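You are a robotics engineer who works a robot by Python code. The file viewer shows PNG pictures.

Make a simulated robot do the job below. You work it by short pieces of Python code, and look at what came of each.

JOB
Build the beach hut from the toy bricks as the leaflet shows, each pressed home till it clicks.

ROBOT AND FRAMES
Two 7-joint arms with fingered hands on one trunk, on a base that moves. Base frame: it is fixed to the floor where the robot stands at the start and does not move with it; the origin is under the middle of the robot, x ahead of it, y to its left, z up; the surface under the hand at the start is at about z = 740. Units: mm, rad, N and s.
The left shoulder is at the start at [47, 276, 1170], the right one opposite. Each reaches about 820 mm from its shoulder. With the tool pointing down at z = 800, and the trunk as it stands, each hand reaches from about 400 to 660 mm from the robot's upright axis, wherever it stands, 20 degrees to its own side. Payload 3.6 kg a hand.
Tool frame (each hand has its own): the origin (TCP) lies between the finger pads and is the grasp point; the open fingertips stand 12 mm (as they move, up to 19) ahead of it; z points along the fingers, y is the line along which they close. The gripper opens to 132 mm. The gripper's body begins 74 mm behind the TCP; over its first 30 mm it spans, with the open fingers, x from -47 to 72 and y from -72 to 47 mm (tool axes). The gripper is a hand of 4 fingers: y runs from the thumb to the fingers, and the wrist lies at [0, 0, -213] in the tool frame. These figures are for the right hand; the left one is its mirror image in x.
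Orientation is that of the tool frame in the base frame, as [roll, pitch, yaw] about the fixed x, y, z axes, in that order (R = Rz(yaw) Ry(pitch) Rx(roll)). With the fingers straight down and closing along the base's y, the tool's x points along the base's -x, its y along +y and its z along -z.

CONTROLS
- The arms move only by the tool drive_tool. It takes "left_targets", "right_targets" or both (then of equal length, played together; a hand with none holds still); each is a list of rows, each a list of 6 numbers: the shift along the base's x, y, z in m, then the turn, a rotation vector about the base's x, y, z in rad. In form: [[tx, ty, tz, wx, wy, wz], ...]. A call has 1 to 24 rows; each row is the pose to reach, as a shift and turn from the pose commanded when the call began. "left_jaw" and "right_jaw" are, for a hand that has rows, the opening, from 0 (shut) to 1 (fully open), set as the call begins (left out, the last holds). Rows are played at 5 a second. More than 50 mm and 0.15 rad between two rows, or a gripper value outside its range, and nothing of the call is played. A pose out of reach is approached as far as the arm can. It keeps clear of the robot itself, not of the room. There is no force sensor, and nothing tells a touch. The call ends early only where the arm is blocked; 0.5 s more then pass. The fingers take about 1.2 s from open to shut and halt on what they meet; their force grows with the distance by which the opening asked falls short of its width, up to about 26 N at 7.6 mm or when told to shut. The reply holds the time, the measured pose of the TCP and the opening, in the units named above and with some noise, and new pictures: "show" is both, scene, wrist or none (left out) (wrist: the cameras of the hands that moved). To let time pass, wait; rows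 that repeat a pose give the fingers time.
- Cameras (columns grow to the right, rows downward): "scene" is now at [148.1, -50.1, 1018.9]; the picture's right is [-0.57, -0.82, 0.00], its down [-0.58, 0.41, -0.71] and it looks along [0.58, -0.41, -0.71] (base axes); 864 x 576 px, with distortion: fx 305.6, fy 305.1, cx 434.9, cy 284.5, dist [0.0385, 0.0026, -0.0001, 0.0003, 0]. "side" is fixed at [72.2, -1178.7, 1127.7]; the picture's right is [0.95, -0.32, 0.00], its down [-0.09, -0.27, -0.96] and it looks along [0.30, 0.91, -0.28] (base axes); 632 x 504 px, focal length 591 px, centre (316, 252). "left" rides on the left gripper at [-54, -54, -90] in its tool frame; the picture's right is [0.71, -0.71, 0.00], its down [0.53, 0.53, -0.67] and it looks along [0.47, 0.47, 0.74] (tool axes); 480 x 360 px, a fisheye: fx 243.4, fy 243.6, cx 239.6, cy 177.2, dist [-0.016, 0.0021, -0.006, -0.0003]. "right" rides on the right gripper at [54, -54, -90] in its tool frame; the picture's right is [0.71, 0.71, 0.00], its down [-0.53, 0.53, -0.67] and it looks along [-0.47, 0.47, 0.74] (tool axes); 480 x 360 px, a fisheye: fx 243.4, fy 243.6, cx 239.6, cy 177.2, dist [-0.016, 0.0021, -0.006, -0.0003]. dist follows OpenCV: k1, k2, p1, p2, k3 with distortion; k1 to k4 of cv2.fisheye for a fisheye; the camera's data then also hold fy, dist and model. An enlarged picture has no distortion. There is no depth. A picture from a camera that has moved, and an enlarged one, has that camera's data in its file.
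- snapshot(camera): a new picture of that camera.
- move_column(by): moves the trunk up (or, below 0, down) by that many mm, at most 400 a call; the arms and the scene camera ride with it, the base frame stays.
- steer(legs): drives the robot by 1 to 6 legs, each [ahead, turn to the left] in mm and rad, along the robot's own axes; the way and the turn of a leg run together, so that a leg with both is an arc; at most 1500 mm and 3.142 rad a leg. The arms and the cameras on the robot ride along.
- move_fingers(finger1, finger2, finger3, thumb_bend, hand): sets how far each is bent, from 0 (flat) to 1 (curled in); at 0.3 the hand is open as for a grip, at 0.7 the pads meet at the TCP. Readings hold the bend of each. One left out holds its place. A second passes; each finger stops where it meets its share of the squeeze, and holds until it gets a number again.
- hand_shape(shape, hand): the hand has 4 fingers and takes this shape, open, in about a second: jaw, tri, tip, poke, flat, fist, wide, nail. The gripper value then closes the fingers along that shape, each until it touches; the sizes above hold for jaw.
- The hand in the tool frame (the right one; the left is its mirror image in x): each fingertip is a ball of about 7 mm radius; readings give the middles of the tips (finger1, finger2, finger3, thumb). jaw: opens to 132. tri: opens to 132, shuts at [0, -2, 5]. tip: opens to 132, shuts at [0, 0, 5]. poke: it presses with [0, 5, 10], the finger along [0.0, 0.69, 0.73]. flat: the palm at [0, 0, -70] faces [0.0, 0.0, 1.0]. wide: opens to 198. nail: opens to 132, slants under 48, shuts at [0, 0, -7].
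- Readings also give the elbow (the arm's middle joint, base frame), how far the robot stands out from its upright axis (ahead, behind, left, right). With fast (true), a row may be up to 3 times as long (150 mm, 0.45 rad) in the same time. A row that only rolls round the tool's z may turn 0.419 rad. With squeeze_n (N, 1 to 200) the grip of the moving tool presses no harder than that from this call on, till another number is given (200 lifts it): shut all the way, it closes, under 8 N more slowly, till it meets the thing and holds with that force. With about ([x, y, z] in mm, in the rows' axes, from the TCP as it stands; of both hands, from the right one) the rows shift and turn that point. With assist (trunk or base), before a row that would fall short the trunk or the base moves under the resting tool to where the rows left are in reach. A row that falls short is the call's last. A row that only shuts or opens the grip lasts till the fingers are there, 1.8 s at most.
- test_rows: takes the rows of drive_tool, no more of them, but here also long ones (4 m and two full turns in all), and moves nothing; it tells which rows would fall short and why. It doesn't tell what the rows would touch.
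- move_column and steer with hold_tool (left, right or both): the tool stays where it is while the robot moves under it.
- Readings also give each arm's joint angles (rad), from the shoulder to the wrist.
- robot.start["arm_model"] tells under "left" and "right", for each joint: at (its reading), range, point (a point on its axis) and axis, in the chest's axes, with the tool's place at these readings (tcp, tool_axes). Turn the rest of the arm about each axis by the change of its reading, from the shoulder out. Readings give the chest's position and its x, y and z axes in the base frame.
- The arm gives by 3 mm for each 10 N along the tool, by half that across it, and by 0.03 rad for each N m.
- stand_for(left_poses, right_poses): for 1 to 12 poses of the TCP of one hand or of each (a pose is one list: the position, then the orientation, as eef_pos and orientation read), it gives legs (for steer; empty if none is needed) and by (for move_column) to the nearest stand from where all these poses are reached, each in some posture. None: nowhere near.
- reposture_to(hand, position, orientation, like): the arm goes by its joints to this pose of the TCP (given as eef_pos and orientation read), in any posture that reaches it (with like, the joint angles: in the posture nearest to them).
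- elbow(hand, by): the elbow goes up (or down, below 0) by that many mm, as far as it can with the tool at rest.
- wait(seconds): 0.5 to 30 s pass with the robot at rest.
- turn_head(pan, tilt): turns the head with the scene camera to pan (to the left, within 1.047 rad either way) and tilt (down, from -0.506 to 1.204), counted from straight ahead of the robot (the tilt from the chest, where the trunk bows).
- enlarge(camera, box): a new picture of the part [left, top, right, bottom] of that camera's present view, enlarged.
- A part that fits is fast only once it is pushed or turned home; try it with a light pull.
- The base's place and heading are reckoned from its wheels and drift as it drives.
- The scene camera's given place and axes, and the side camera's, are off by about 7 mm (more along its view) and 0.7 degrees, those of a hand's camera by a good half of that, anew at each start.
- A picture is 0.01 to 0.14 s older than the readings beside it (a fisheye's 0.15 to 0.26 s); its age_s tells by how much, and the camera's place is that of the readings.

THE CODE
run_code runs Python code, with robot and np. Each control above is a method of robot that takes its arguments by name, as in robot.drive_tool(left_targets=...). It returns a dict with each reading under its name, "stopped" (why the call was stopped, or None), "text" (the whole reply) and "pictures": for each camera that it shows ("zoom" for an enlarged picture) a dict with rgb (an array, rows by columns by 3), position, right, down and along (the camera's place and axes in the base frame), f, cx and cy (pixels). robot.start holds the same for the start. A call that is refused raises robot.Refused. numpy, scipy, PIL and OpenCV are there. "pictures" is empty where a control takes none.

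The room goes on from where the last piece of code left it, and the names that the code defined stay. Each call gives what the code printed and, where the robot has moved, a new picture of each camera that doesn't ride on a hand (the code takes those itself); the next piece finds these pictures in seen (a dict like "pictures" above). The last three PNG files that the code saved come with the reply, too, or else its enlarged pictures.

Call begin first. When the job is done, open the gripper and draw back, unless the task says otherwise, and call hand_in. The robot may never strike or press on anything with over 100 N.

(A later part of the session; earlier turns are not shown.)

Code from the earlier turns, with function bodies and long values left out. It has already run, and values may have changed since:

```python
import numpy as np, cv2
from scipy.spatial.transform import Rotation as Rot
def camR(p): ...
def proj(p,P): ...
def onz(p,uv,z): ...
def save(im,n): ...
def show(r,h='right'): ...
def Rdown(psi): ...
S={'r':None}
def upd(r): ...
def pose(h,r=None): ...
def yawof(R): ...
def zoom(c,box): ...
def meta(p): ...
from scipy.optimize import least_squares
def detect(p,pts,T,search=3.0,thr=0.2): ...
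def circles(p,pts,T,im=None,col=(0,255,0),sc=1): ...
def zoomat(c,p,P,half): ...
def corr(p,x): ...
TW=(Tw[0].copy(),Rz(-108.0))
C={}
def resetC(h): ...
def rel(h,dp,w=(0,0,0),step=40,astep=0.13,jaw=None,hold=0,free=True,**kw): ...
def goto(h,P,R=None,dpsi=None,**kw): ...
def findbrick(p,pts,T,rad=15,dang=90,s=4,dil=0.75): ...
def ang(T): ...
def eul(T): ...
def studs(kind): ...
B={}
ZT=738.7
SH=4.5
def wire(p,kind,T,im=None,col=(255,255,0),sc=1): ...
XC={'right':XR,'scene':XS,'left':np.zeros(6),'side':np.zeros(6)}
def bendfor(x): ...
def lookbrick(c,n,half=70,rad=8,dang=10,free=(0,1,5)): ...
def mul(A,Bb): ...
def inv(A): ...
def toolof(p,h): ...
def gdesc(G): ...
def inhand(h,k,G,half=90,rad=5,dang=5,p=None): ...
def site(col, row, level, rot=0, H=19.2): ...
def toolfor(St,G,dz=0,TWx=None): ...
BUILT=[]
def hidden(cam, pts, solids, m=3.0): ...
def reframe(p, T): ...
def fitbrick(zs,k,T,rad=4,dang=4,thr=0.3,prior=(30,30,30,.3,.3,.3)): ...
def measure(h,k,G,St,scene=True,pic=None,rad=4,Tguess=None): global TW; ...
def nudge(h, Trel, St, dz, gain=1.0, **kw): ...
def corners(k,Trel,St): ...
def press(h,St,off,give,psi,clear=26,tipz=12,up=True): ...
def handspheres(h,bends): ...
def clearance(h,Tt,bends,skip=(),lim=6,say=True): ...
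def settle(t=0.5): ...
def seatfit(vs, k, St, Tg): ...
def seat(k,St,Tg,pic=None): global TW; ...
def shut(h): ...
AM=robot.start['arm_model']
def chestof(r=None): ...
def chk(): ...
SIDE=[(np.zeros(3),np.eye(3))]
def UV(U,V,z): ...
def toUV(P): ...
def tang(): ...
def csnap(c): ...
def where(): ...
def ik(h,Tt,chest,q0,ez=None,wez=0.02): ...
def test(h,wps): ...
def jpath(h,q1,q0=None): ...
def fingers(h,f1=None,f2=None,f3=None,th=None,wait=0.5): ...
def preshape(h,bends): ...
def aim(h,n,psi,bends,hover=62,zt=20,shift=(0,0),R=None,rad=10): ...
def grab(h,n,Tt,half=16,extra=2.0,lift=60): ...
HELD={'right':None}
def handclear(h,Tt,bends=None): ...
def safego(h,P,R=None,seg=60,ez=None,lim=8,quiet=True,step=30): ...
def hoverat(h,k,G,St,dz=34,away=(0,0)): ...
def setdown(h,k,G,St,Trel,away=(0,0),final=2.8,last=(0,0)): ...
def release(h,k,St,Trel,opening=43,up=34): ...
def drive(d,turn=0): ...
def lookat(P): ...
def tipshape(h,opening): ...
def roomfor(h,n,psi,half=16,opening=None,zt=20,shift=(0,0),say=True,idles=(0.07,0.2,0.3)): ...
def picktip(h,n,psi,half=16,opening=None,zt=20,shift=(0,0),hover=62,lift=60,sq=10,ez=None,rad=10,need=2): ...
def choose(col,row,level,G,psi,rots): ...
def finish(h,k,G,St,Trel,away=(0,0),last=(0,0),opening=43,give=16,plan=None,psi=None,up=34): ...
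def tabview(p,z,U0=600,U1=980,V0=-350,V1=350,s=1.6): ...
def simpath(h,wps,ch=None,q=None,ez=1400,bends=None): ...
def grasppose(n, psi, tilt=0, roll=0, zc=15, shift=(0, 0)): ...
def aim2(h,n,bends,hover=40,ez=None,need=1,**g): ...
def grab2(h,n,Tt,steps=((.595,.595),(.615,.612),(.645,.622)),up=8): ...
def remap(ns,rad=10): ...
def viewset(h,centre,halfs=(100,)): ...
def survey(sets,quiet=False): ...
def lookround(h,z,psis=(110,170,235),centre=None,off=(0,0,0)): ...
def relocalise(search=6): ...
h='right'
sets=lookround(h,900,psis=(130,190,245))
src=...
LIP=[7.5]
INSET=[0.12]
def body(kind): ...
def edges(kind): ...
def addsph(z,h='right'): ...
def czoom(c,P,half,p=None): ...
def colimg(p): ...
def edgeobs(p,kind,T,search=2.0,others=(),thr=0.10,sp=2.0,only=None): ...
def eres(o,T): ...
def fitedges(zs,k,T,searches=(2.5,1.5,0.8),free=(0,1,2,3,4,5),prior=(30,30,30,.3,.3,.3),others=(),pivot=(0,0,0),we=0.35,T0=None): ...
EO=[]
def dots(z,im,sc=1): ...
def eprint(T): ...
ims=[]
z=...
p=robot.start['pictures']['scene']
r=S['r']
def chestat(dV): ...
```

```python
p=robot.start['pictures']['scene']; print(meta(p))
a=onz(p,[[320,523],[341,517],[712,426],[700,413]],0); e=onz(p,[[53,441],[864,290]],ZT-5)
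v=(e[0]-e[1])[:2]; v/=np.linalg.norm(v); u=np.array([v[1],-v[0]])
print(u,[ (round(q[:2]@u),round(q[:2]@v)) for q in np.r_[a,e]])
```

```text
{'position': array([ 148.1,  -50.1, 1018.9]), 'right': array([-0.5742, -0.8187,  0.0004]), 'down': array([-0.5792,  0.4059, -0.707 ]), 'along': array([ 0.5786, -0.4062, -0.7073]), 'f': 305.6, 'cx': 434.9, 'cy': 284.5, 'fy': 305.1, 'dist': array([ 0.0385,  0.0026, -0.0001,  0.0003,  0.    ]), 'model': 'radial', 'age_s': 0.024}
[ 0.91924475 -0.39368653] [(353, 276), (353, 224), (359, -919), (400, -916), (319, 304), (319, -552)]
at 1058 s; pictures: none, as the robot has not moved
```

```python
src=r'''
UH=[23.7]
def uh(k): return 10.9 if k[0] in 'pt' else 23.7
def err(Tb,St):
    u=np.array([0,0,-UH[0]]); d=(Tb[0]+Tb[1]@u)-(St[0]+St[1]@u)
    return d,np.degrees(Rot.from_matrix(Tb[1]@St[1].T).as_rotvec())
def occluders(T): return list(BUILT) if T[0][2]<300 else [(a,mul(TW,b)) for a,b in BUILT]
if 'fitbrick0' not in globals(): fitbrick0=fitbrick; inhand0=inhand; seatfit0=seatfit; lookbrick0=lookbrick
def fitbrick(zs,k,T,rad=4,dang=4,thr=0.3,prior=(30,30,30,.3,.3,.3)):
    if k[0] not in 'st': return fitbrick0(zs,k,T,rad,dang,thr,prior)
    if k[0]=='s':
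        T,scv=findbrick(zs[0],studs(k),T,rad=rad,dang=dang,dil=1.2); ss=(2.5,1.5,0.8)
    else: ss=(rad,2.5,1.5,0.8)
    return fitedges(zs,k,T,searches=ss,others=occluders(T),prior=(10,10,10,.1,.1,.1))
def inhand(h,k,G,half=90,rad=5,dang=5,p=None):
    if k[0] not in 'st': return inhand0(h,k,G,half,rad,dang,p)
    p=p or csnap(h); T=mul(toolof(p,h),G); z=czoom(h,T[0]-[0,0,10],half+10,p); T=mul(toolof(z,h),G)
    T,n,e=fitbrick([z],k,T,rad=rad,dang=dang)
    return mul(inv(toolof(z,h)),T),z,T,n,np.array([np.median(e)])
def seatfit(vs,k,St,Tg):
    if k[0] not in 'st': return seatfit0(vs,k,St,Tg)
    u=np.array([0,0,-uh(k)]); d,w=err(Tg,St); R=Rot.from_rotvec(np.radians([w[0],w[1],0])).as_matrix()@St[1]
    T=(St[0]+u+[0,0,d[2]]-R@u,R)
    T,n,e=fitedges(vs,k,T,searches=(3.5,2.0,1.2,0.7),free=(2,3,4),prior=(9,9,9,.2,.2,.2),others=list(BUILT),pivot=u,T0=St)
    return T,n,float(np.median(e))
def pairbends(pair,a,b=None,idle=0.0):
    b=a if b is None else b
    return [idle,a,idle,b] if pair=='y' else [a,idle,b,idle]
def grip(h,pair,a,b=None,wait=0.5): return fingers(h,*pairbends(pair,a,b,None),wait=wait)
PAIR=['y']
def grab3(h,n,Tt,pair,steps,up=8):
    k,T=B[n]; UH[0]=uh(k); PAIR[0]=pair; hf=90 if k[1]!='2' else 60
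    goto(h,Tt[0]+[0,0,20],Tt[1],step=12); goto(h,Tt[0],step=6); settle()
    G=mul(inv(tuple(C[h][:2])),T)
    G,z,Tb,nn,e=inhand(h,k,G,half=hf,rad=5); print('  before',gdesc(G),nn,e.max().round(2)); g0=G[0][2]
    for a,b in steps: r=grip(h,pair,a,b)
    rel(h,[0,0,up],step=4); r=settle(1.5); show(r,h)
    G,z,Tb,nn,e=inhand(h,k,G,half=hf,rad=6); print('  in hand',gdesc(G),nn,e.max().round(2),'level',eul(Tb))
    save(dots(z,wire(z,k,Tb,circles(z,studs(k),Tb,sc=1.5),sc=1.5),1.5),'pick.png')
    if G[0][2]>g0+3.5: raise Exception('brick did not come up')
    del B[n]; HELD[h]=(k,G)
    return k,G
def release(h,k,St,Trel,opening=43,up=34):
    if S['r'][h+'_shape']=='fingers': grip(h,PAIR[0],bendfor(opening/2+7))
    else: rel(h,[0,0,0],jaw=opening/132,hold=2)
    HELD[h]=None
    rel(h,[0,0,up],step=8); settle()
    Trel,_=measure(h,k,None,St,Tguess=Trel,pic='place.png'); print('  corners',corners(k,Trel,St))
    d,w=err(Trel,St)
    return Trel,bool(np.abs(d[:2]).max()<0.7 and d[2]<4.6 and np.abs(w).max()<5)
'''
open('lib22.py','w').write(src); exec(src)
h='right'
safego(h,UV(400,20,925),Rdown(200))
r=upd(robot.steer(legs=[[-210,0]])); resetC('right'); resetC('left'); where()
lookat(UV(470,-150,745)); relocalise(); remap(['ra','rb','br','g4'])
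```

```text
at [400.  20. 925.] elbow z 1276.8 arm 188 hand (134, 'f2-leaflet') q [ 1.29  1.11 -1.72  2.18 -1.89  1.11  0.65]
base UV [ 127. -519.] heading 87.8
  drift at plate [ 0.3 -0.5  0. ] -0.03 60 0.07 z 749.9
base UV [ 127. -518.] heading 87.8
   ra 0.56 6 moved [-0.3 -0.3] -0.0 UV [ 616. -266.]
   rb 0.51 6 moved [-0.4 -0.3] -0.0 UV [ 721. -276.]
   br 0.63 4 moved [-0.2 -0.4] -0.2 UV [ 660. -188.]
   g4 0.69 8 moved [-0.2 -0.3] -0.1 UV [ 395. -164.]
at 1063 s; pictures: scene, side, 1902_zoom.png, 1903_zoom.png, 1904_zoom.png
```

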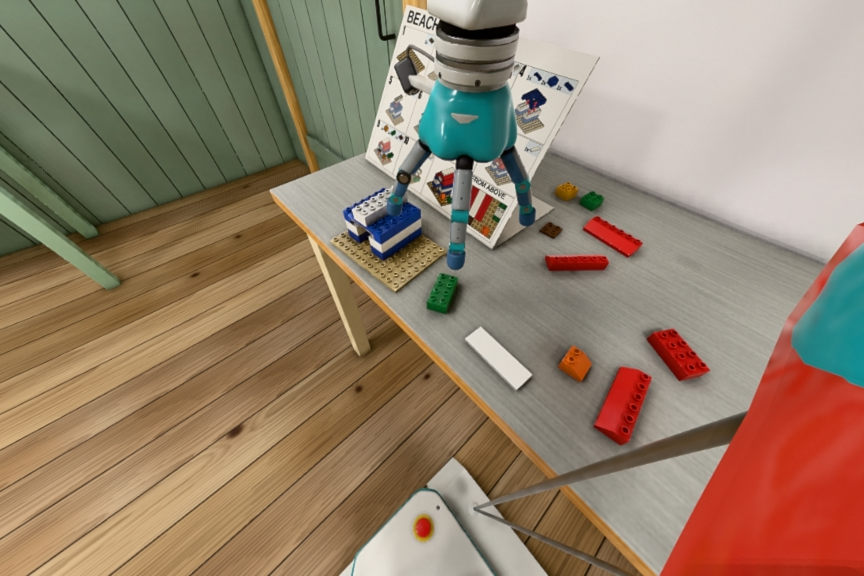

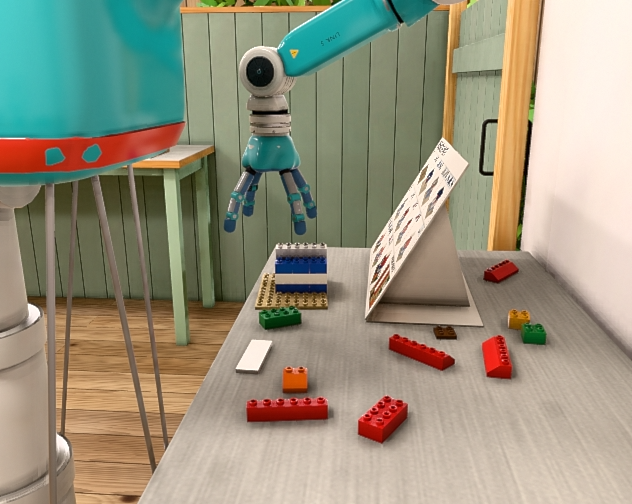

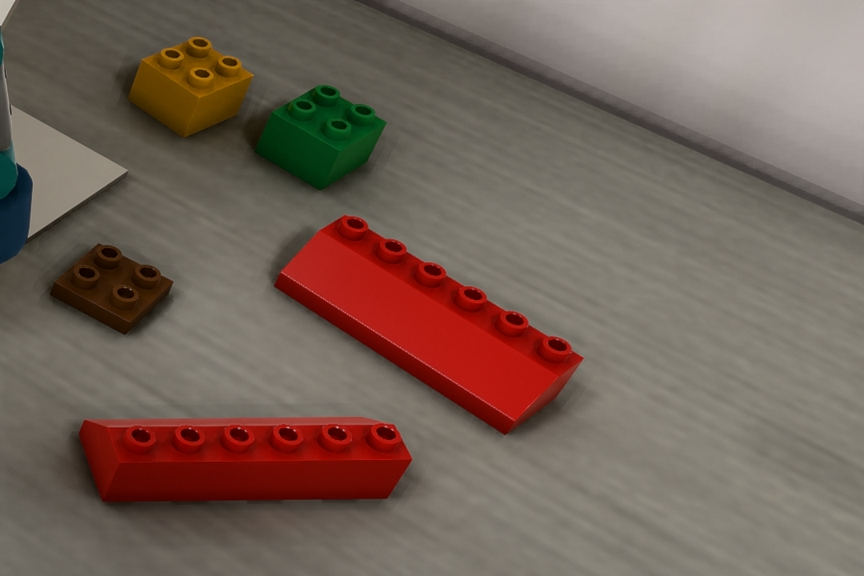

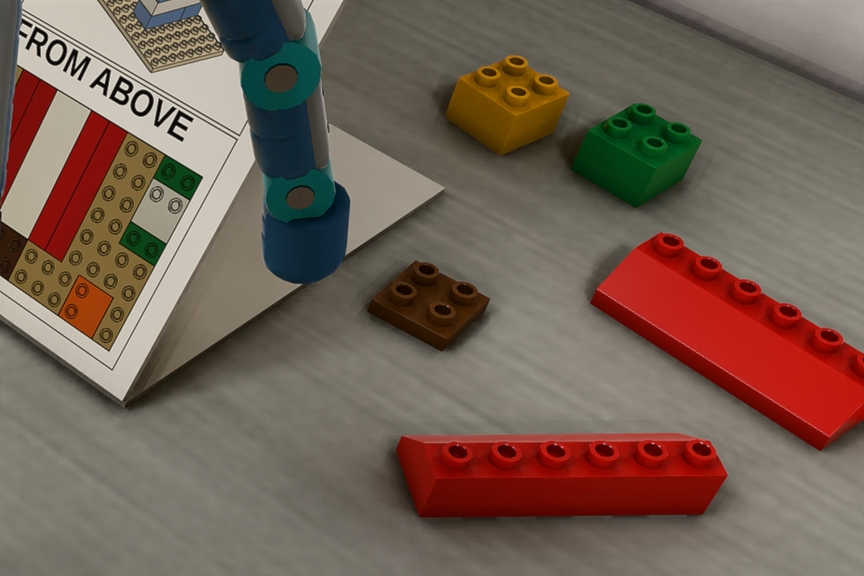

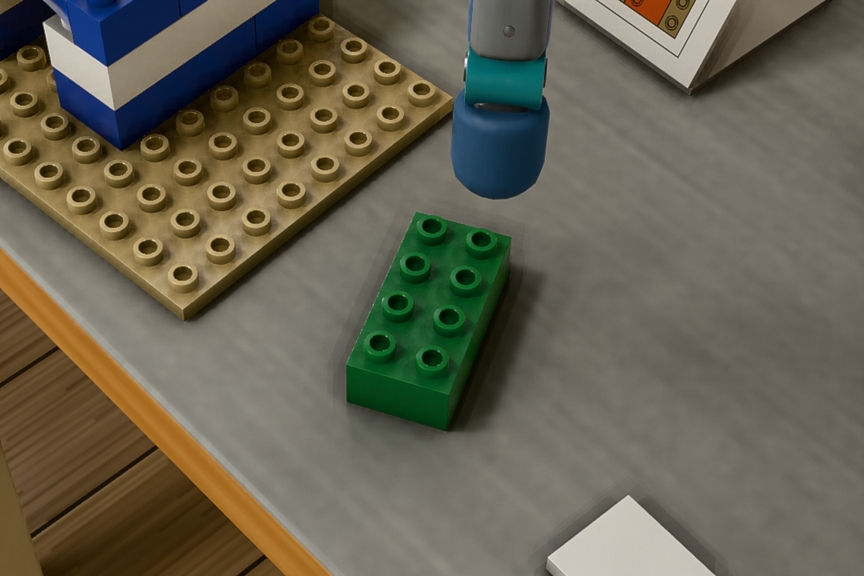

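```python
n='ra'; bends=pairbends('x',.355); g=dict(psi=139+tang(),zc=13,shift=(0,2.5))
Tt=grasppose(n,**g); clearance(h,Tt,bends,skip=[n],lim=30)
simpath(h,[(UV(480,-250,900),Rdown(160)),(Tt[0]+[0,0,110],Tt[1]),(Tt[0]+[0,0,40],Tt[1]),Tt],ez=1230,bends=bends)
preshape(h,bends)
safego(h,UV(520,-260,880),Rdown(150),ez=1200)
safego(h,Tt[0]+[0,0,90],Tt[1],ez=1200)
Tt=aim2(h,n,bends,hover=45,ez=1180,**g)
kk,T=B[n]; z=czoom(h,T[0],100); T2,nn,e=fitedges([z],kk,T); print(nn,np.median(e),(T2[0]-T[0]).round(2),eul(T2)); eprint(T2)
save(dots(z,wire(z,kk,T2,circles(z,studs(kk),T2,sc=1.5),sc=1.5),1.5),'e.png')
```

```text
clearance {'f1': (5.2, 'table'), 'f2': (22.5, 'table'), 'f3': (5.2, 'table'), 'th': (12.6, 'br')}
   [ 480. -250.  900.] miss 0.0 elbow [ 703. -393. 1230.] [ 0.66  1.39 -1.22  2.29 -2.06  1.2   1.08] arm 126 hand (104, 'cam-leaflet')
   [ 615. -268.  867.] miss 0.0 elbow [ 721. -491. 1230.] [ 0.01  1.5  -0.63  2.03 -1.95  1.06  1.27] arm 72 hand (54, 'th-leaflet')
   [ 615. -268.  797.] miss 0.0 elbow [ 713. -428. 1230.] [ 0.51  1.46 -1.4   1.87 -2.02  0.74  1.41] arm 67 hand (67, 'f3-leaflet')
   [ 615. -268.  757.] miss 0.0 elbow [ 693. -367. 1230.] [ 0.87  1.33 -1.95  1.74 -2.05  0.49  1.59] arm 60 hand (41, 'th-leaflet')
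  at [ 520. -260.  880.] elbow z 1278.3 arm 120 hand (64, 'cam-leaflet') q [ 0.97  1.49 -1.7   2.25 -2.08  0.92  1.25]
  at [ 615. -268.  847.] elbow z 1285.3 arm 71 hand (16, 'th-leaflet') q [ 0.81  1.6  -1.68  2.01 -1.95  0.72  1.45]
  at [ 615. -268.  802.] elbow z 1253.5 arm 66 hand (60, 'th-leaflet') q [ 0.74  1.48 -1.68  1.89 -2.01  0.66  1.48]
ra score 0.71 6 [ 482.91 -477.89  762.4 ] [  0.     0.   117.91] err 0.08
  clearance {'f1': (5.2, 'table'), 'f3': (5.2, 'table')}
[6, 167] 0.1601250736001878 [-0.1  -0.15  0.16] [  0.17   0.43 118.04]
    right {0: (46, 0.1), 2: (29, -0.07), 3: (35, 0.56), 4: (46, -0.32), 12: (1, 0.13), 13: (8, -0.01), 14: (2, -0.07)}
at 1073 s; pictures: scene, side, pick.png, e.png
```

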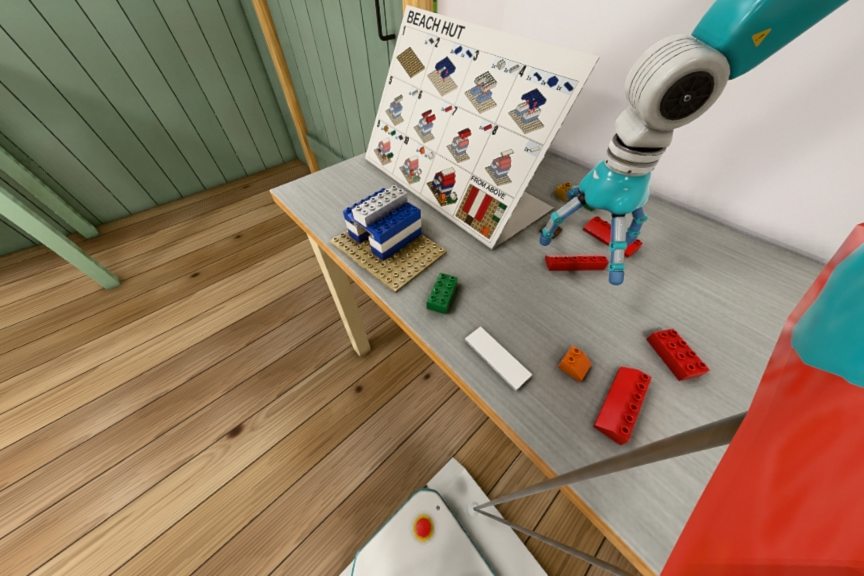

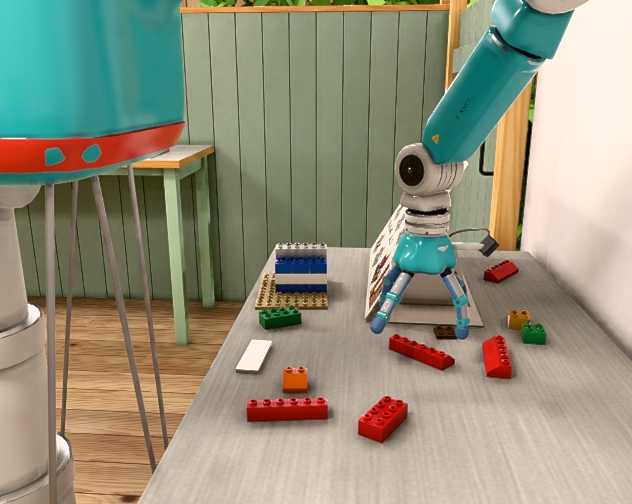

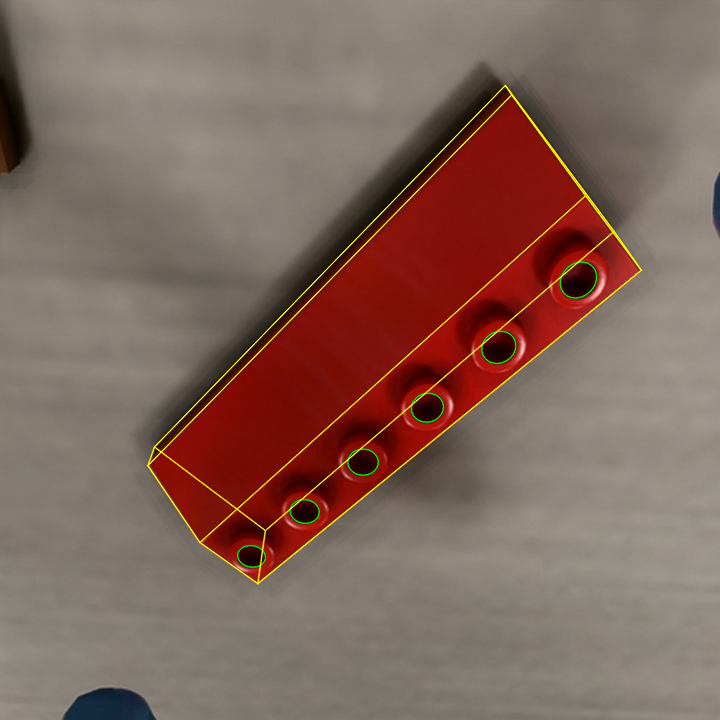

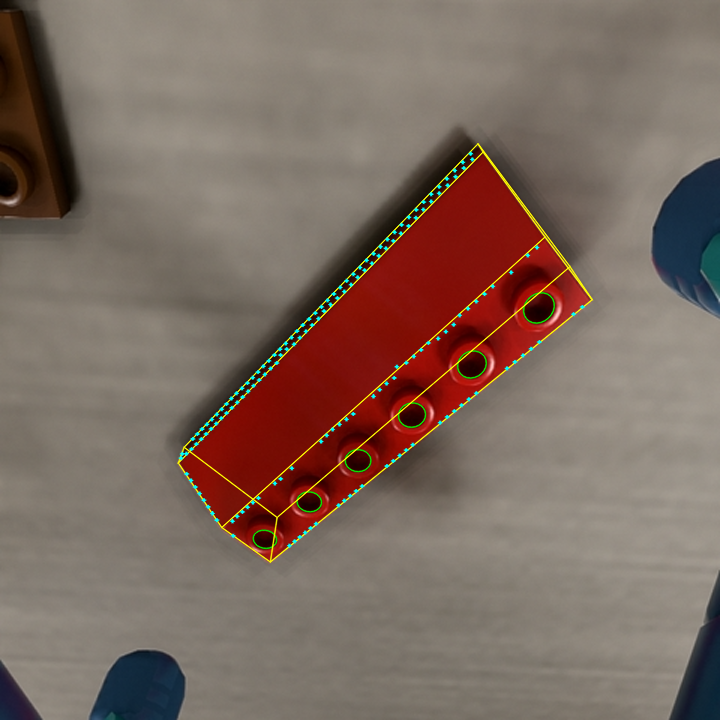

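```python
for lip in (7.0,6.4,6.0):
    LIP[0]=lip; INSET[0]=0.05; T2,nn,e=fitedges([z],kk,T); print(lip,np.median(e).round(3),(T2[0]-T[0]).round(2),eul(T2)); eprint(T2)
LIP[0]=6.4
s=open('lib21.py').read().replace("if only is not None and j not in only: continue","if (only is not None and j not in only) or (kind[0]=='s' and j==3): continue").replace('LIP=[7.5]; INSET=[0.12]','LIP=[6.4]; INSET=[0.05]')
open('lib21.py','w').write(s); exec(s)
print(S['r']['right_bend'],S['r']['right_fingertips'])
k,G=grab3(h,n,Tt,'x',steps=((.39,.39),(.413,.413),(.432,.432)))
```

```text
7.0 0.159 [-0.25 -0.14 -0.15] [  0.15   0.18 117.97]
    right {0: (46, 0.11), 2: (30, -0.12), 3: (35, 0.54), 4: (46, -0.36), 12: (2, 0.03), 13: (8, 0.0), 14: (2, -0.12)}
6.4 0.159 [-0.35 -0.15 -0.29] [  0.02  -0.05 117.9 ]
    right {0: (46, 0.11), 2: (30, -0.12), 3: (35, 0.52), 4: (46, -0.3), 12: (2, -0.04), 13: (9, 0.04), 14: (2, -0.16)}
6.0 0.172 [-0.43 -0.16 -0.42] [ -0.09  -0.23 117.81]
    right {0: (46, 0.11), 2: (30, -0.11), 3: (36, 0.52), 4: (46, -0.26), 12: (2, -0.08), 13: (9, 0.07), 14: (1, -0.24)}
[0.35, 0.0, 0.35, 0.0] [[64.1, -0.6, 5.2], [-0.3, 98.0, -11.4], [-63.7, -0.4, 4.8], [-0.7, -97.6, -11.9]]
  before (array([ 0.58, -1.77, -4.58]), 'tilt', array([ 0.21, -0.43]), 'yaw -179.99') [2, 130] 0.12
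fingers 97.3 [0.42, 0.0, 0.42, 0.0] [[51.2, -0.5, 5.7], [-0.3, 98.0, -11.4], [-52.4, 0.0, 6.3], [-0.7, -97.6, -11.9]]
  in hand (array([-0.25, -1.53, -3.73]), 'tilt', array([ 0.36, -0.74]), 'yaw -179.97') [4, 123] 0.04 level [ -0.47  -0.56 117.85]
at 1082 s; pictures: scene, side, pick.png
```

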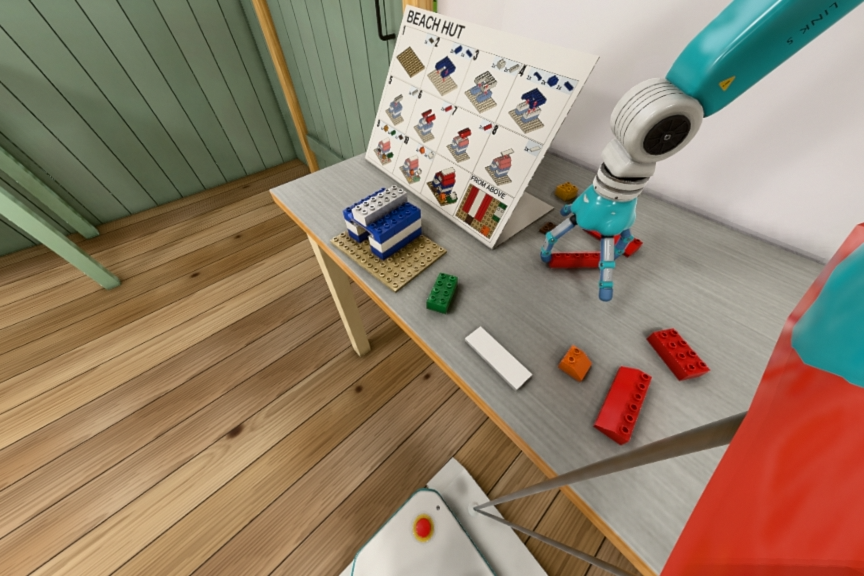

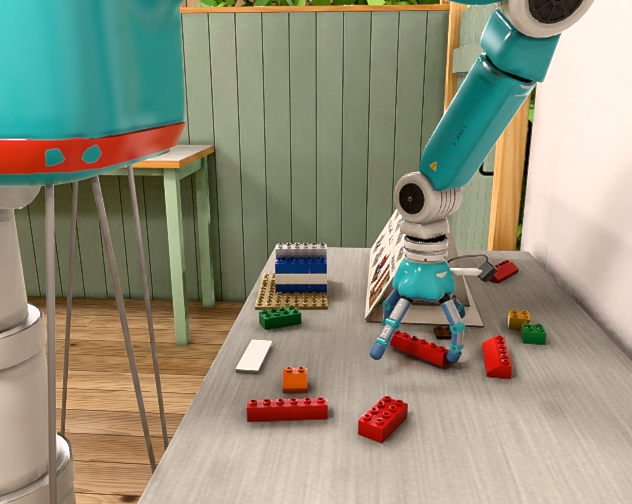

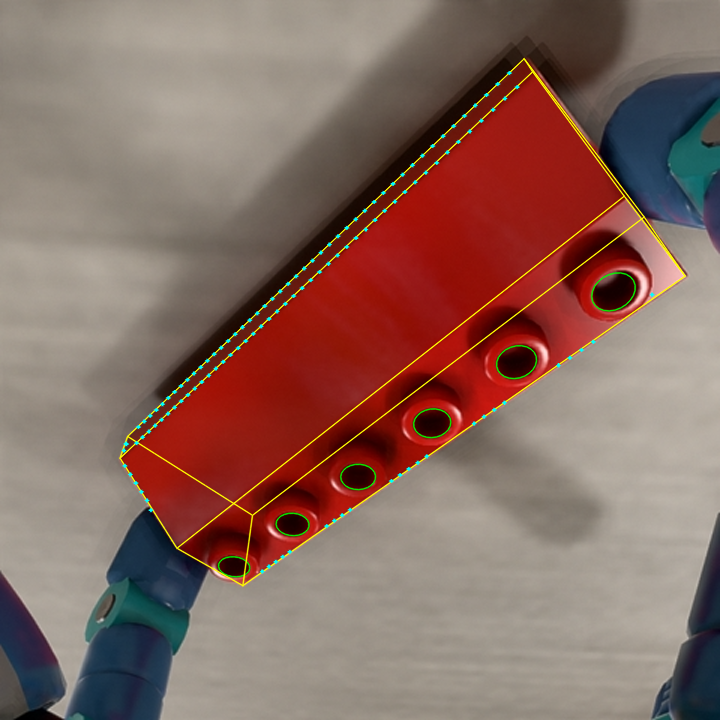

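```python
s=open('lib21.py').read().replace("detect(z,pts,T,max(s_,1.2),0.3)","detect(z,pts,T,max(s_,1.2),0.22)"); open('lib21.py','w').write(s); exec(s)
St=site(1.5,4.5,76.8,270); Tt=toolfor(St,G,34); print(yawof(Tt[1]),toUV(Tt[0]))
safego(h,C[h][0]+[0,0,35],step=12)
safego(h,UV(545,-280,860),step=20)
safego(h,UV(440,-200,890),Tt[1],step=25)
Trel,G=hoverat(h,k,G,St,dz=36,away=(-4,0)); eprint(Trel)
```

```text
164.25982467325767 [408.13300429  40.58192464 856.55717813]
  at [ 615. -268.  800.] elbow z 1256.4 arm 69 hand (50, 'th-leaflet') q [ 0.81  1.48 -1.77  1.89 -2.02  0.63  1.51]
  at [ 545. -280.  860.] elbow z 1275.3 arm 83 hand (45, 'th-leaflet') q [ 0.86  1.54 -1.69  2.22 -2.14  0.86  1.77]
  at [ 440. -200.  890.] elbow z 1258.4 arm 118 hand (34, 'th-leaflet') q [ 1.14  1.2  -1.7   2.14 -1.97  1.06  1.15]
  at [408.  45. 890.] elbow z 1218.4 arm 159 hand (104, 'f1-leaflet') q [ 1.26  0.62 -1.53  0.94 -1.52  1.18  0.43]
  at [408.  45. 859.] elbow z 1194.2 arm 169 hand (115, 'f1-leaflet') q [ 1.21  0.56 -1.54  0.85 -1.54  1.13  0.39]
  off [-4.87 -0.18 36.62] deg [0.53 0.15 0.05] | hand 23/0.03 scene 64/0.05 brick [6, 5, 97, 93] 0.16
  in hand (array([ 0.27, -2.4 , -5.15]), 'tilt', array([0.16, 0.14]), 'yaw 179.89')
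fingers 97.3 [0.42, 0.0, 0.42, 0.0] [[51.2, -0.5, 5.7], [-0.3, 98.0, -11.4], [-52.4, 0.0, 6.3], [-0.7, -97.6, -11.9]]
  clearance {'f1': (6.8, 'built10'), 'f3': (7.2, 'built10')}
    right {0: (41, 0.11), 2: (21, -0.22), 4: (27, -0.09), 13: (6, -0.15), 14: (2, 0.04)}
    scene {1: (44, -0.13), 2: (36, 0.28), 10: (5, 0.15), 11: (7, 0.17), 12: (1, 0.28)}
at 1094 s; pictures: scene, side, place.png
```

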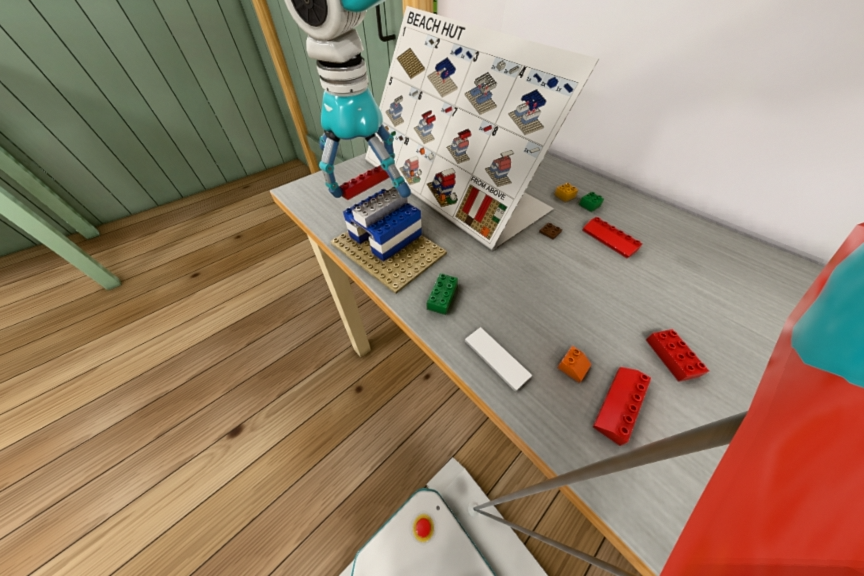

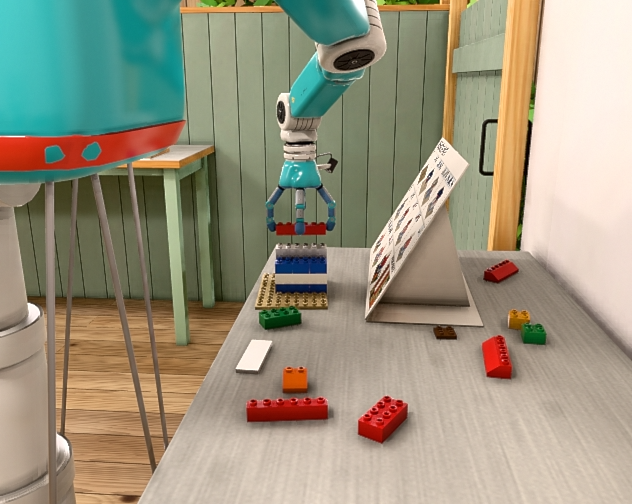

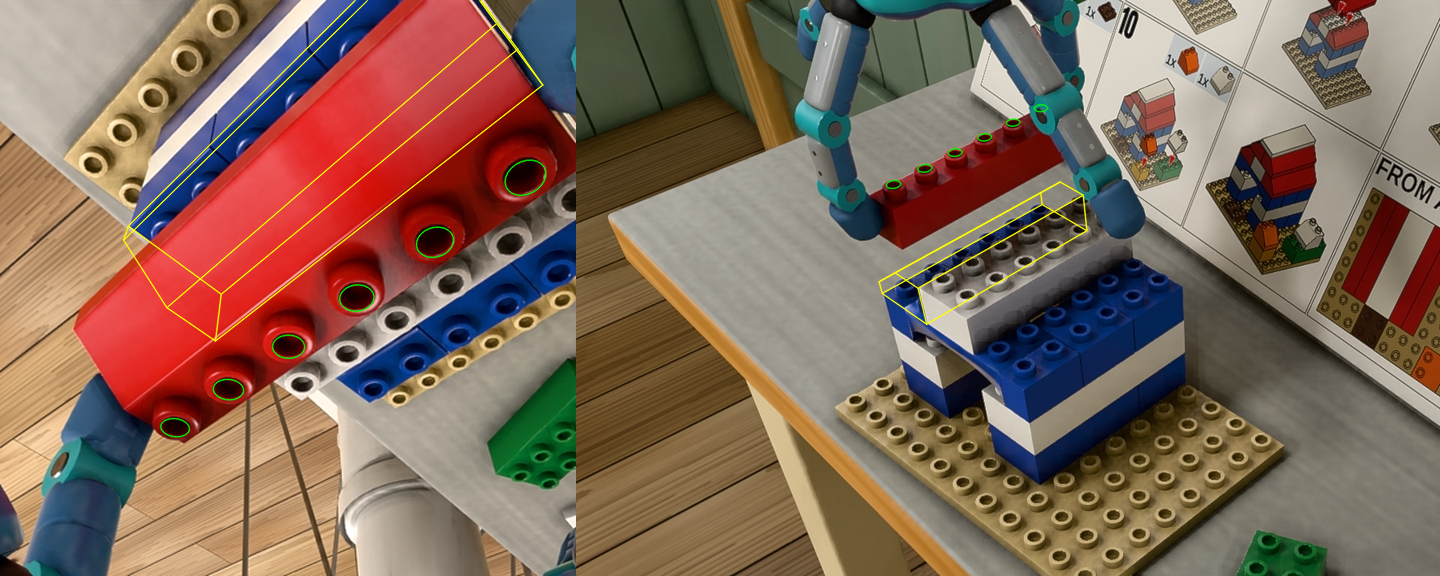

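```python
drive(190); lookat(UV(430,-60,760)); relocalise()
Trel,G=measure(h,k,G,St,rad=6); eprint(Trel)
nudge(h,Trel,(St[0]+[-2.5,0,0],St[1]),20); Trel,G=measure(h,k,G,St,pic='place.png'); eprint(Trel); print(gdesc(G))
```

```text
base UV [ 136. -325.] heading 88.0
[407.  48. 858.] elbow [ 618.  -63. 1230.] 152
  drift at plate [ 0.7 -0.2  0. ] -0.0 69 0.05 z 749.7
base UV [ 135. -326.] heading 88.0
  off [-8.61  0.69 36.57] deg [ 0.61 -0.38  0.26] | hand 34/0.03 scene 63/0.05 brick [6, 6, 104, 154] 0.18
    right {0: (41, 0.24), 2: (21, -0.16), 4: (34, -0.08), 13: (6, -0.11), 14: (2, 0.15)}
    scene {1: (46, -0.22), 2: (45, 0.12), 4: (36, 0.05), 6: (8, 0.38), 7: (2, 0.12), 8: (5, 0.12), 10: (3, 0.29), 11: (8, -0.08), 12: (1, 0.23)}
  off [-2.52  0.15 20.02] deg [0.56 0.14 0.28] | hand 33/0.03 scene 60/0.04 brick [6, 6, 97, 147] 0.13
    right {0: (41, 0.13), 2: (20, -0.18), 4: (28, 0.09), 13: (6, -0.04), 14: (2, 0.45)}
    scene {1: (46, -0.07), 2: (39, -0.08), 4: (35, -0.01), 6: (8, 0.42), 7: (2, 0.14), 8: (5, -0.02), 10: (3, 0.03), 11: (8, -0.04), 12: (1, -0.08)}
(array([ 0.2 , -2.42, -4.87]), 'tilt', array([0.1 , 0.09]), 'yaw 179.73')
at 1101 s; pictures: scene, side, place.png
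```

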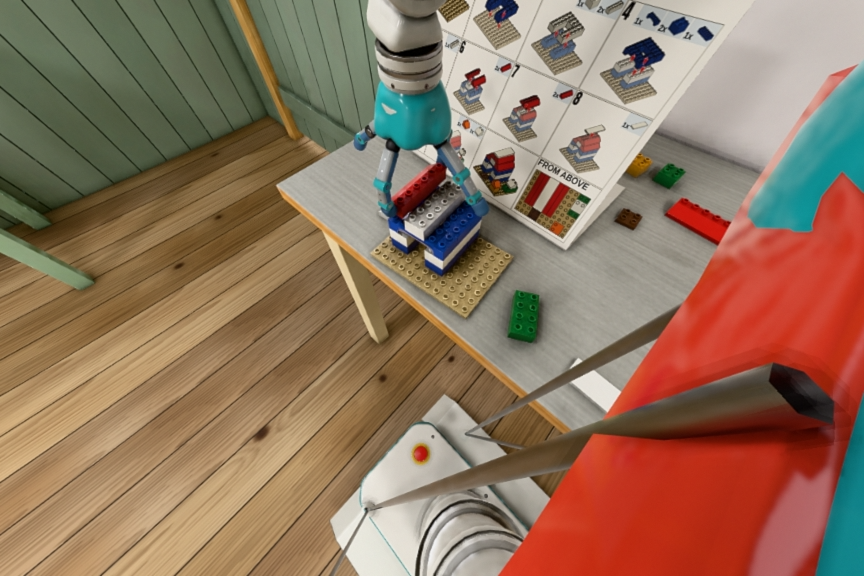

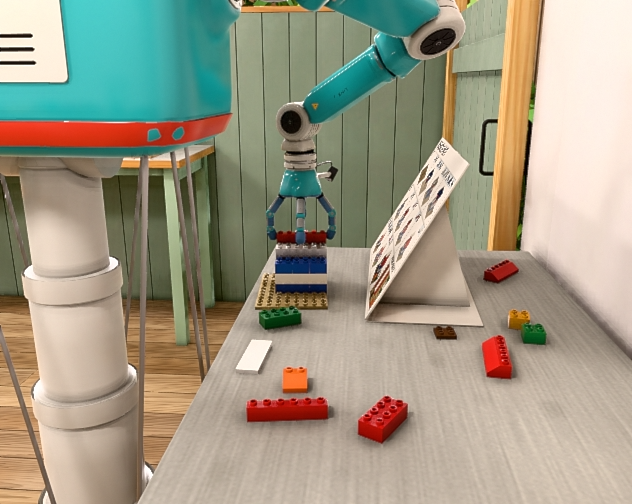

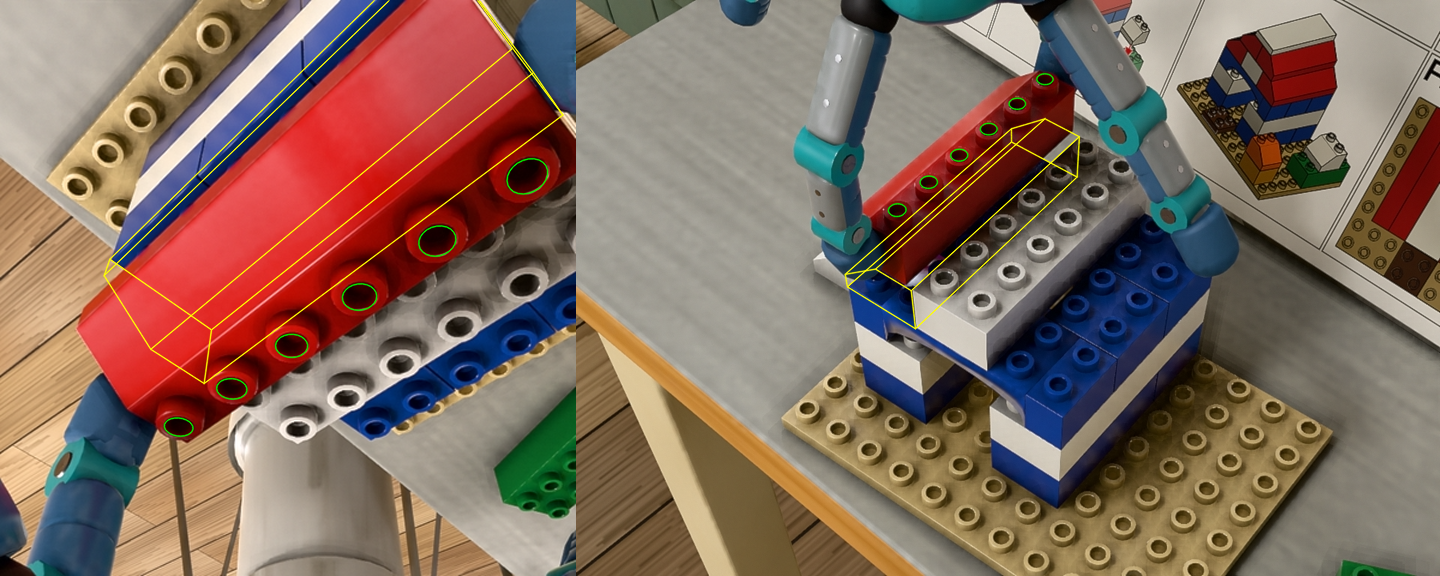

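```python
Trel,G,ok=setdown(h,k,G,St,Trel,away=(-1.5,0),last=(-0.3,0)); print(ok,gdesc(G)); eprint(Trel)
if ok:
    Trel,ok=release(h,k,St,Trel,opening=108,up=30); print(ok); eprint(Trel)
```

```text
off [-0.98 -0.4   9.13] deg [-0.15  0.23 -0.24] | hand 40/0.03 scene 58/0.04 brick [6, 6, 103, 103] 0.11
  off [-0.44  0.12  6.72] deg [ 0.12 -0.26 -0.23] | hand 43/0.04 scene 58/0.05 brick [6, 6, 91, 102] 0.14
  off [0.08 0.08 4.03] deg [-0.09  0.12  0.1 ] | hand 42/0.03 scene 57/0.05 brick [6, 6, 91, 99] 0.13
  off [-0.    0.19  3.87] deg [ 0.   -0.16  0.02] | hand 42/0.03 scene 59/0.05 brick [5, 6, 76, 100] 0.13
True (array([ 0.28, -2.3 , -5.62]), 'tilt', array([-0.26,  0.18]), 'yaw 179.96')
    right {0: (23, 0.2), 2: (20, -0.12), 4: (25, 0.31), 13: (6, 0.08), 14: (2, 0.03)}
    scene {2: (46, -0.03), 4: (35, -0.13), 7: (2, 0.08), 8: (5, 0.09), 10: (3, -0.02), 11: (8, -0.22), 12: (1, -0.04)}
  off [0.07 0.18 3.79] deg [-0.07 -0.44  0.03] | hand 49/0.03 scene 62/0.05 brick [6, 6, 115, 121] 0.16
  corners {'LB': 3.68, 'RB': 3.8, 'LF': 3.78, 'RF': 3.9}
True
    right {0: (46, 0.19), 2: (28, -0.13), 4: (29, -0.14), 12: (1, -0.01), 13: (9, 0.08), 14: (2, -0.18)}
    scene {2: (46, -0.02), 4: (37, -0.28), 7: (2, 0.48), 8: (7, -0.05), 10: (14, -0.08), 11: (8, -0.19), 12: (6, -0.14), 14: (1, 0.36)}
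at 1109 s; pictures: scene, side, place.png
```

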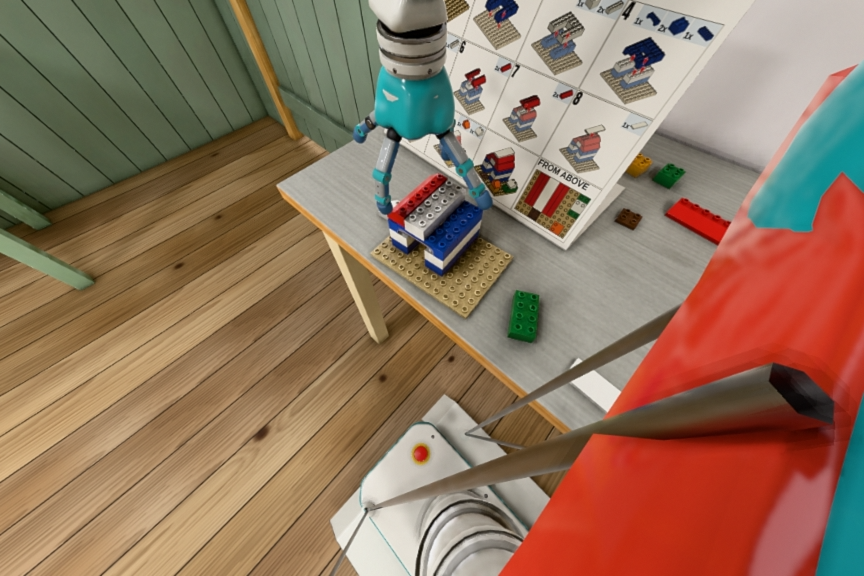

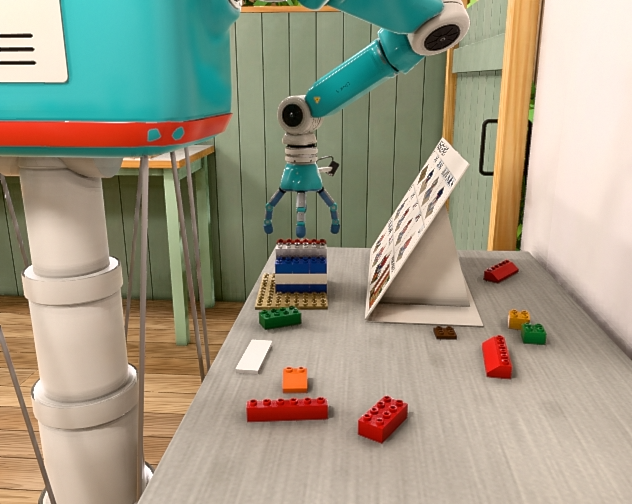

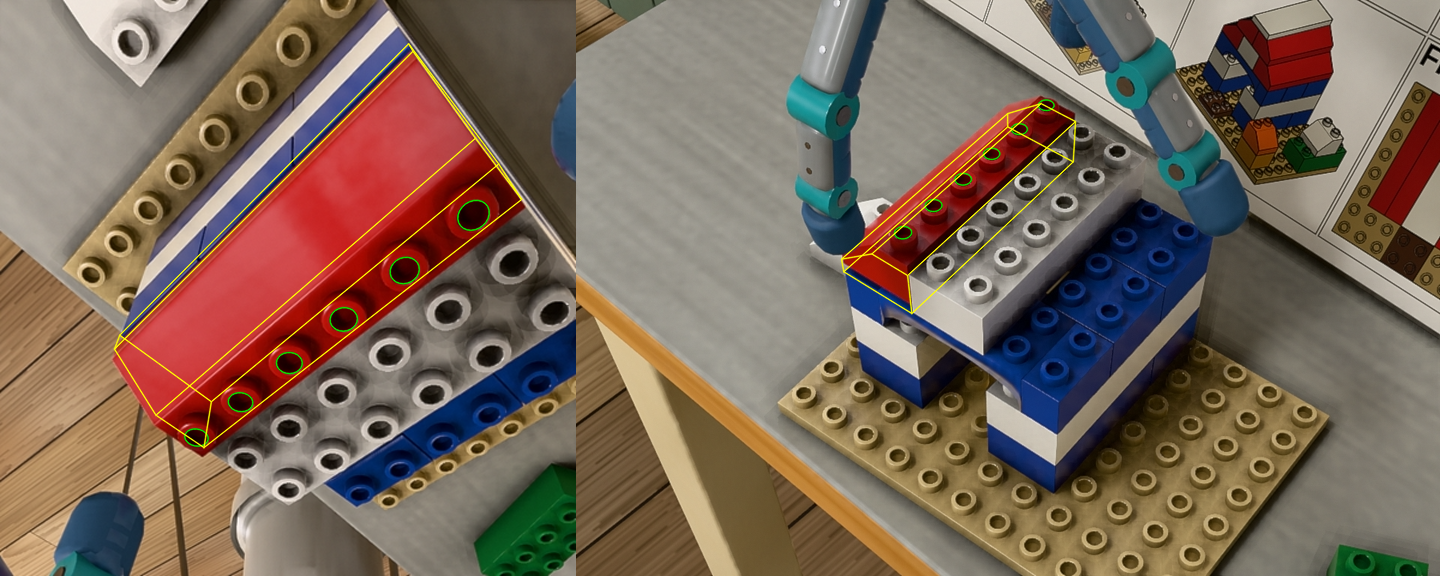

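```python
rel(h,[0,0,20]); shut(h); settle(); show(S['r'],h)
psi=ang(TW)+270+45
press(h,St,(-8,8),13,psi,clear=38,tipz=8.3,up=False)
z=czoom('scene',mul(TW,St)[0],45); save(z['rgb'],'pr.png')
goto(h,mul(TW,St)[0]+[0,0,45],step=6); settle()
Trel,c=seat(k,St,Trel,pic='seat.png'); eprint(Trel)
```

```text
jaw 0.0 [0.7, 0.7, 0.7, 0.71] [[6.1, 0.0, 5.5], [-0.1, 5.0, 5.9], [-5.1, 0.1, 5.7], [0.5, -5.0, 4.3]]
  press (-8, 8) give [ 0.6  0.1 -0.3] tcp over studs -5.0
  corners {'LB': 3.64, 'RB': 3.56, 'LF': 3.8, 'RF': 3.72} | scene 44 brick [0, 74] 0.05 plate [ 369.  -167.2] -106.43
    scene {2: (46, 0.01), 4: (10, -0.21), 7: (2, -0.26), 10: (11, -0.02), 11: (1, 0.4), 12: (1, 0.79), 13: (3, 0.18)}
at 1124 s; pictures: scene, side, pr.png, seat.png
```

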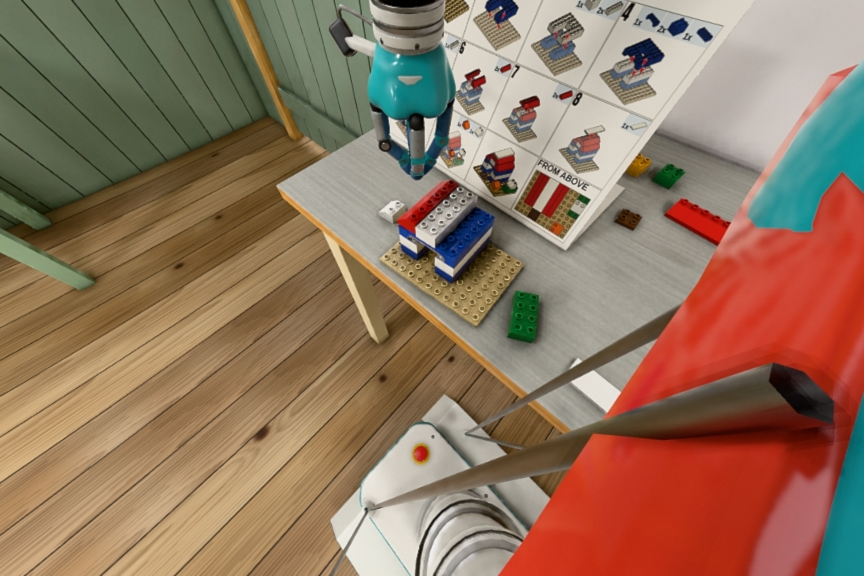

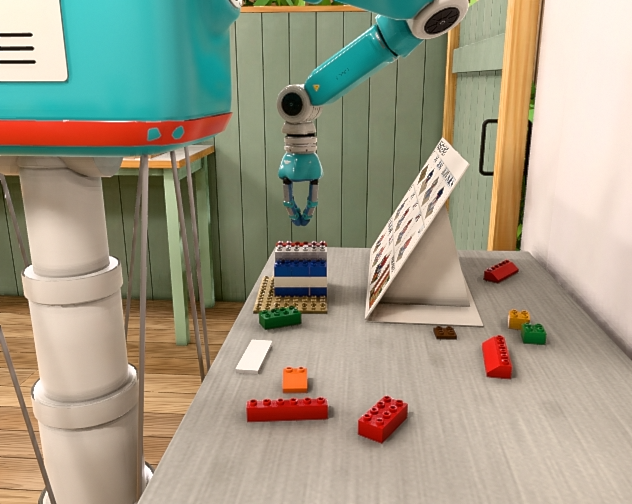

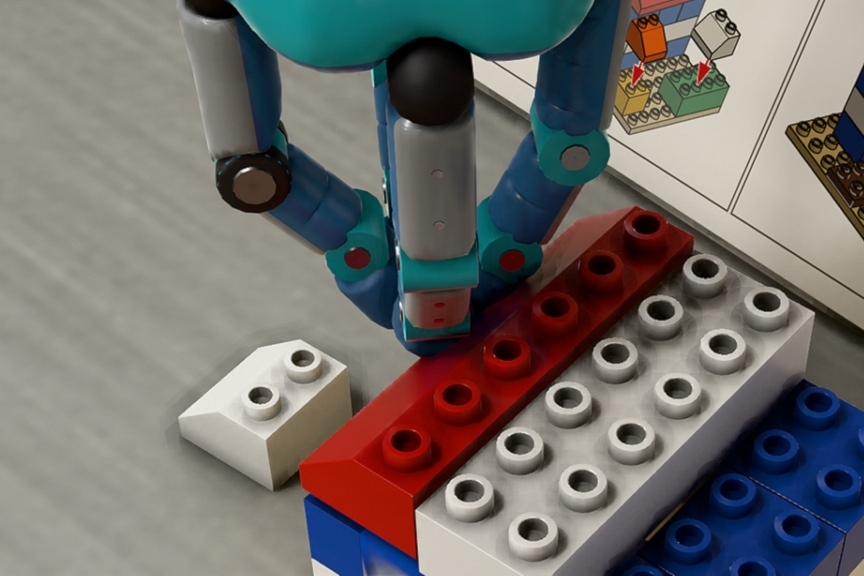

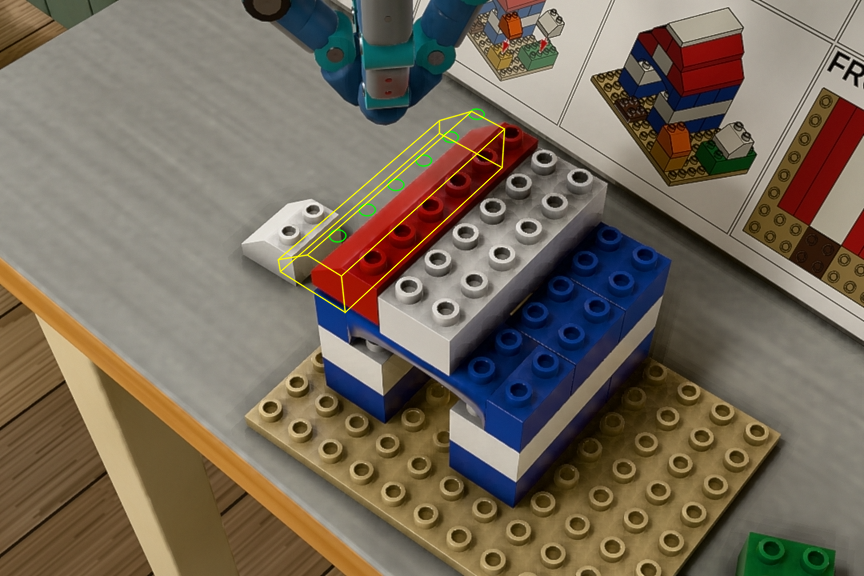

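```python
TW=(TW[0]+TW[1]@[16,0,0],TW[1])
Trel,c=seat(k,St,(St[0]+[0,0,3.7],St[1]),pic='seat.png'); eprint(Trel); print(toUV(TW[0]).round(1),ang(TW)-tang())
print([toUV(mul(TW,(np.array([x,y,0.]),np.eye(3)))[0])[:2].round(0) for x,y in ((-88,-64),(88,-64),(88,64),(-88,64))])
remap(['g4','ws'])
Trel,c=seat(k,St,Trel,pic='seat.png')
```

```text
corners {'LB': 3.53, 'RB': 3.51, 'LF': 3.94, 'RF': 3.93} | scene 62 brick [6, 128] 0.08 plate [ 364.4 -182.5] -106.43
    scene {2: (33, -0.03), 4: (46, -0.03), 7: (2, 0.44), 8: (8, -0.09), 10: (14, -0.14), 11: (8, -0.33), 12: (6, -0.5), 13: (9, -0.23), 14: (2, 0.09)}
[398.6 -33.8 749.5] -85.34421589765051
[array([328.,  49.]), array([ 342., -127.]), array([ 470., -116.]), array([455.,  59.])]
   g4 0.71 8 moved [-0.1 -0.1] 0.0 UV [ 395. -164.]
   ws 0.63 2 moved [ 0.2 -0.4] -0.1 UV [407. 105.]
  corners {'LB': 3.54, 'RB': 3.52, 'LF': 3.94, 'RF': 3.92} | scene 62 brick [6, 128] 0.07 plate [ 364.4 -182.5] -106.43
at 1124 s; pictures: seat.png
```

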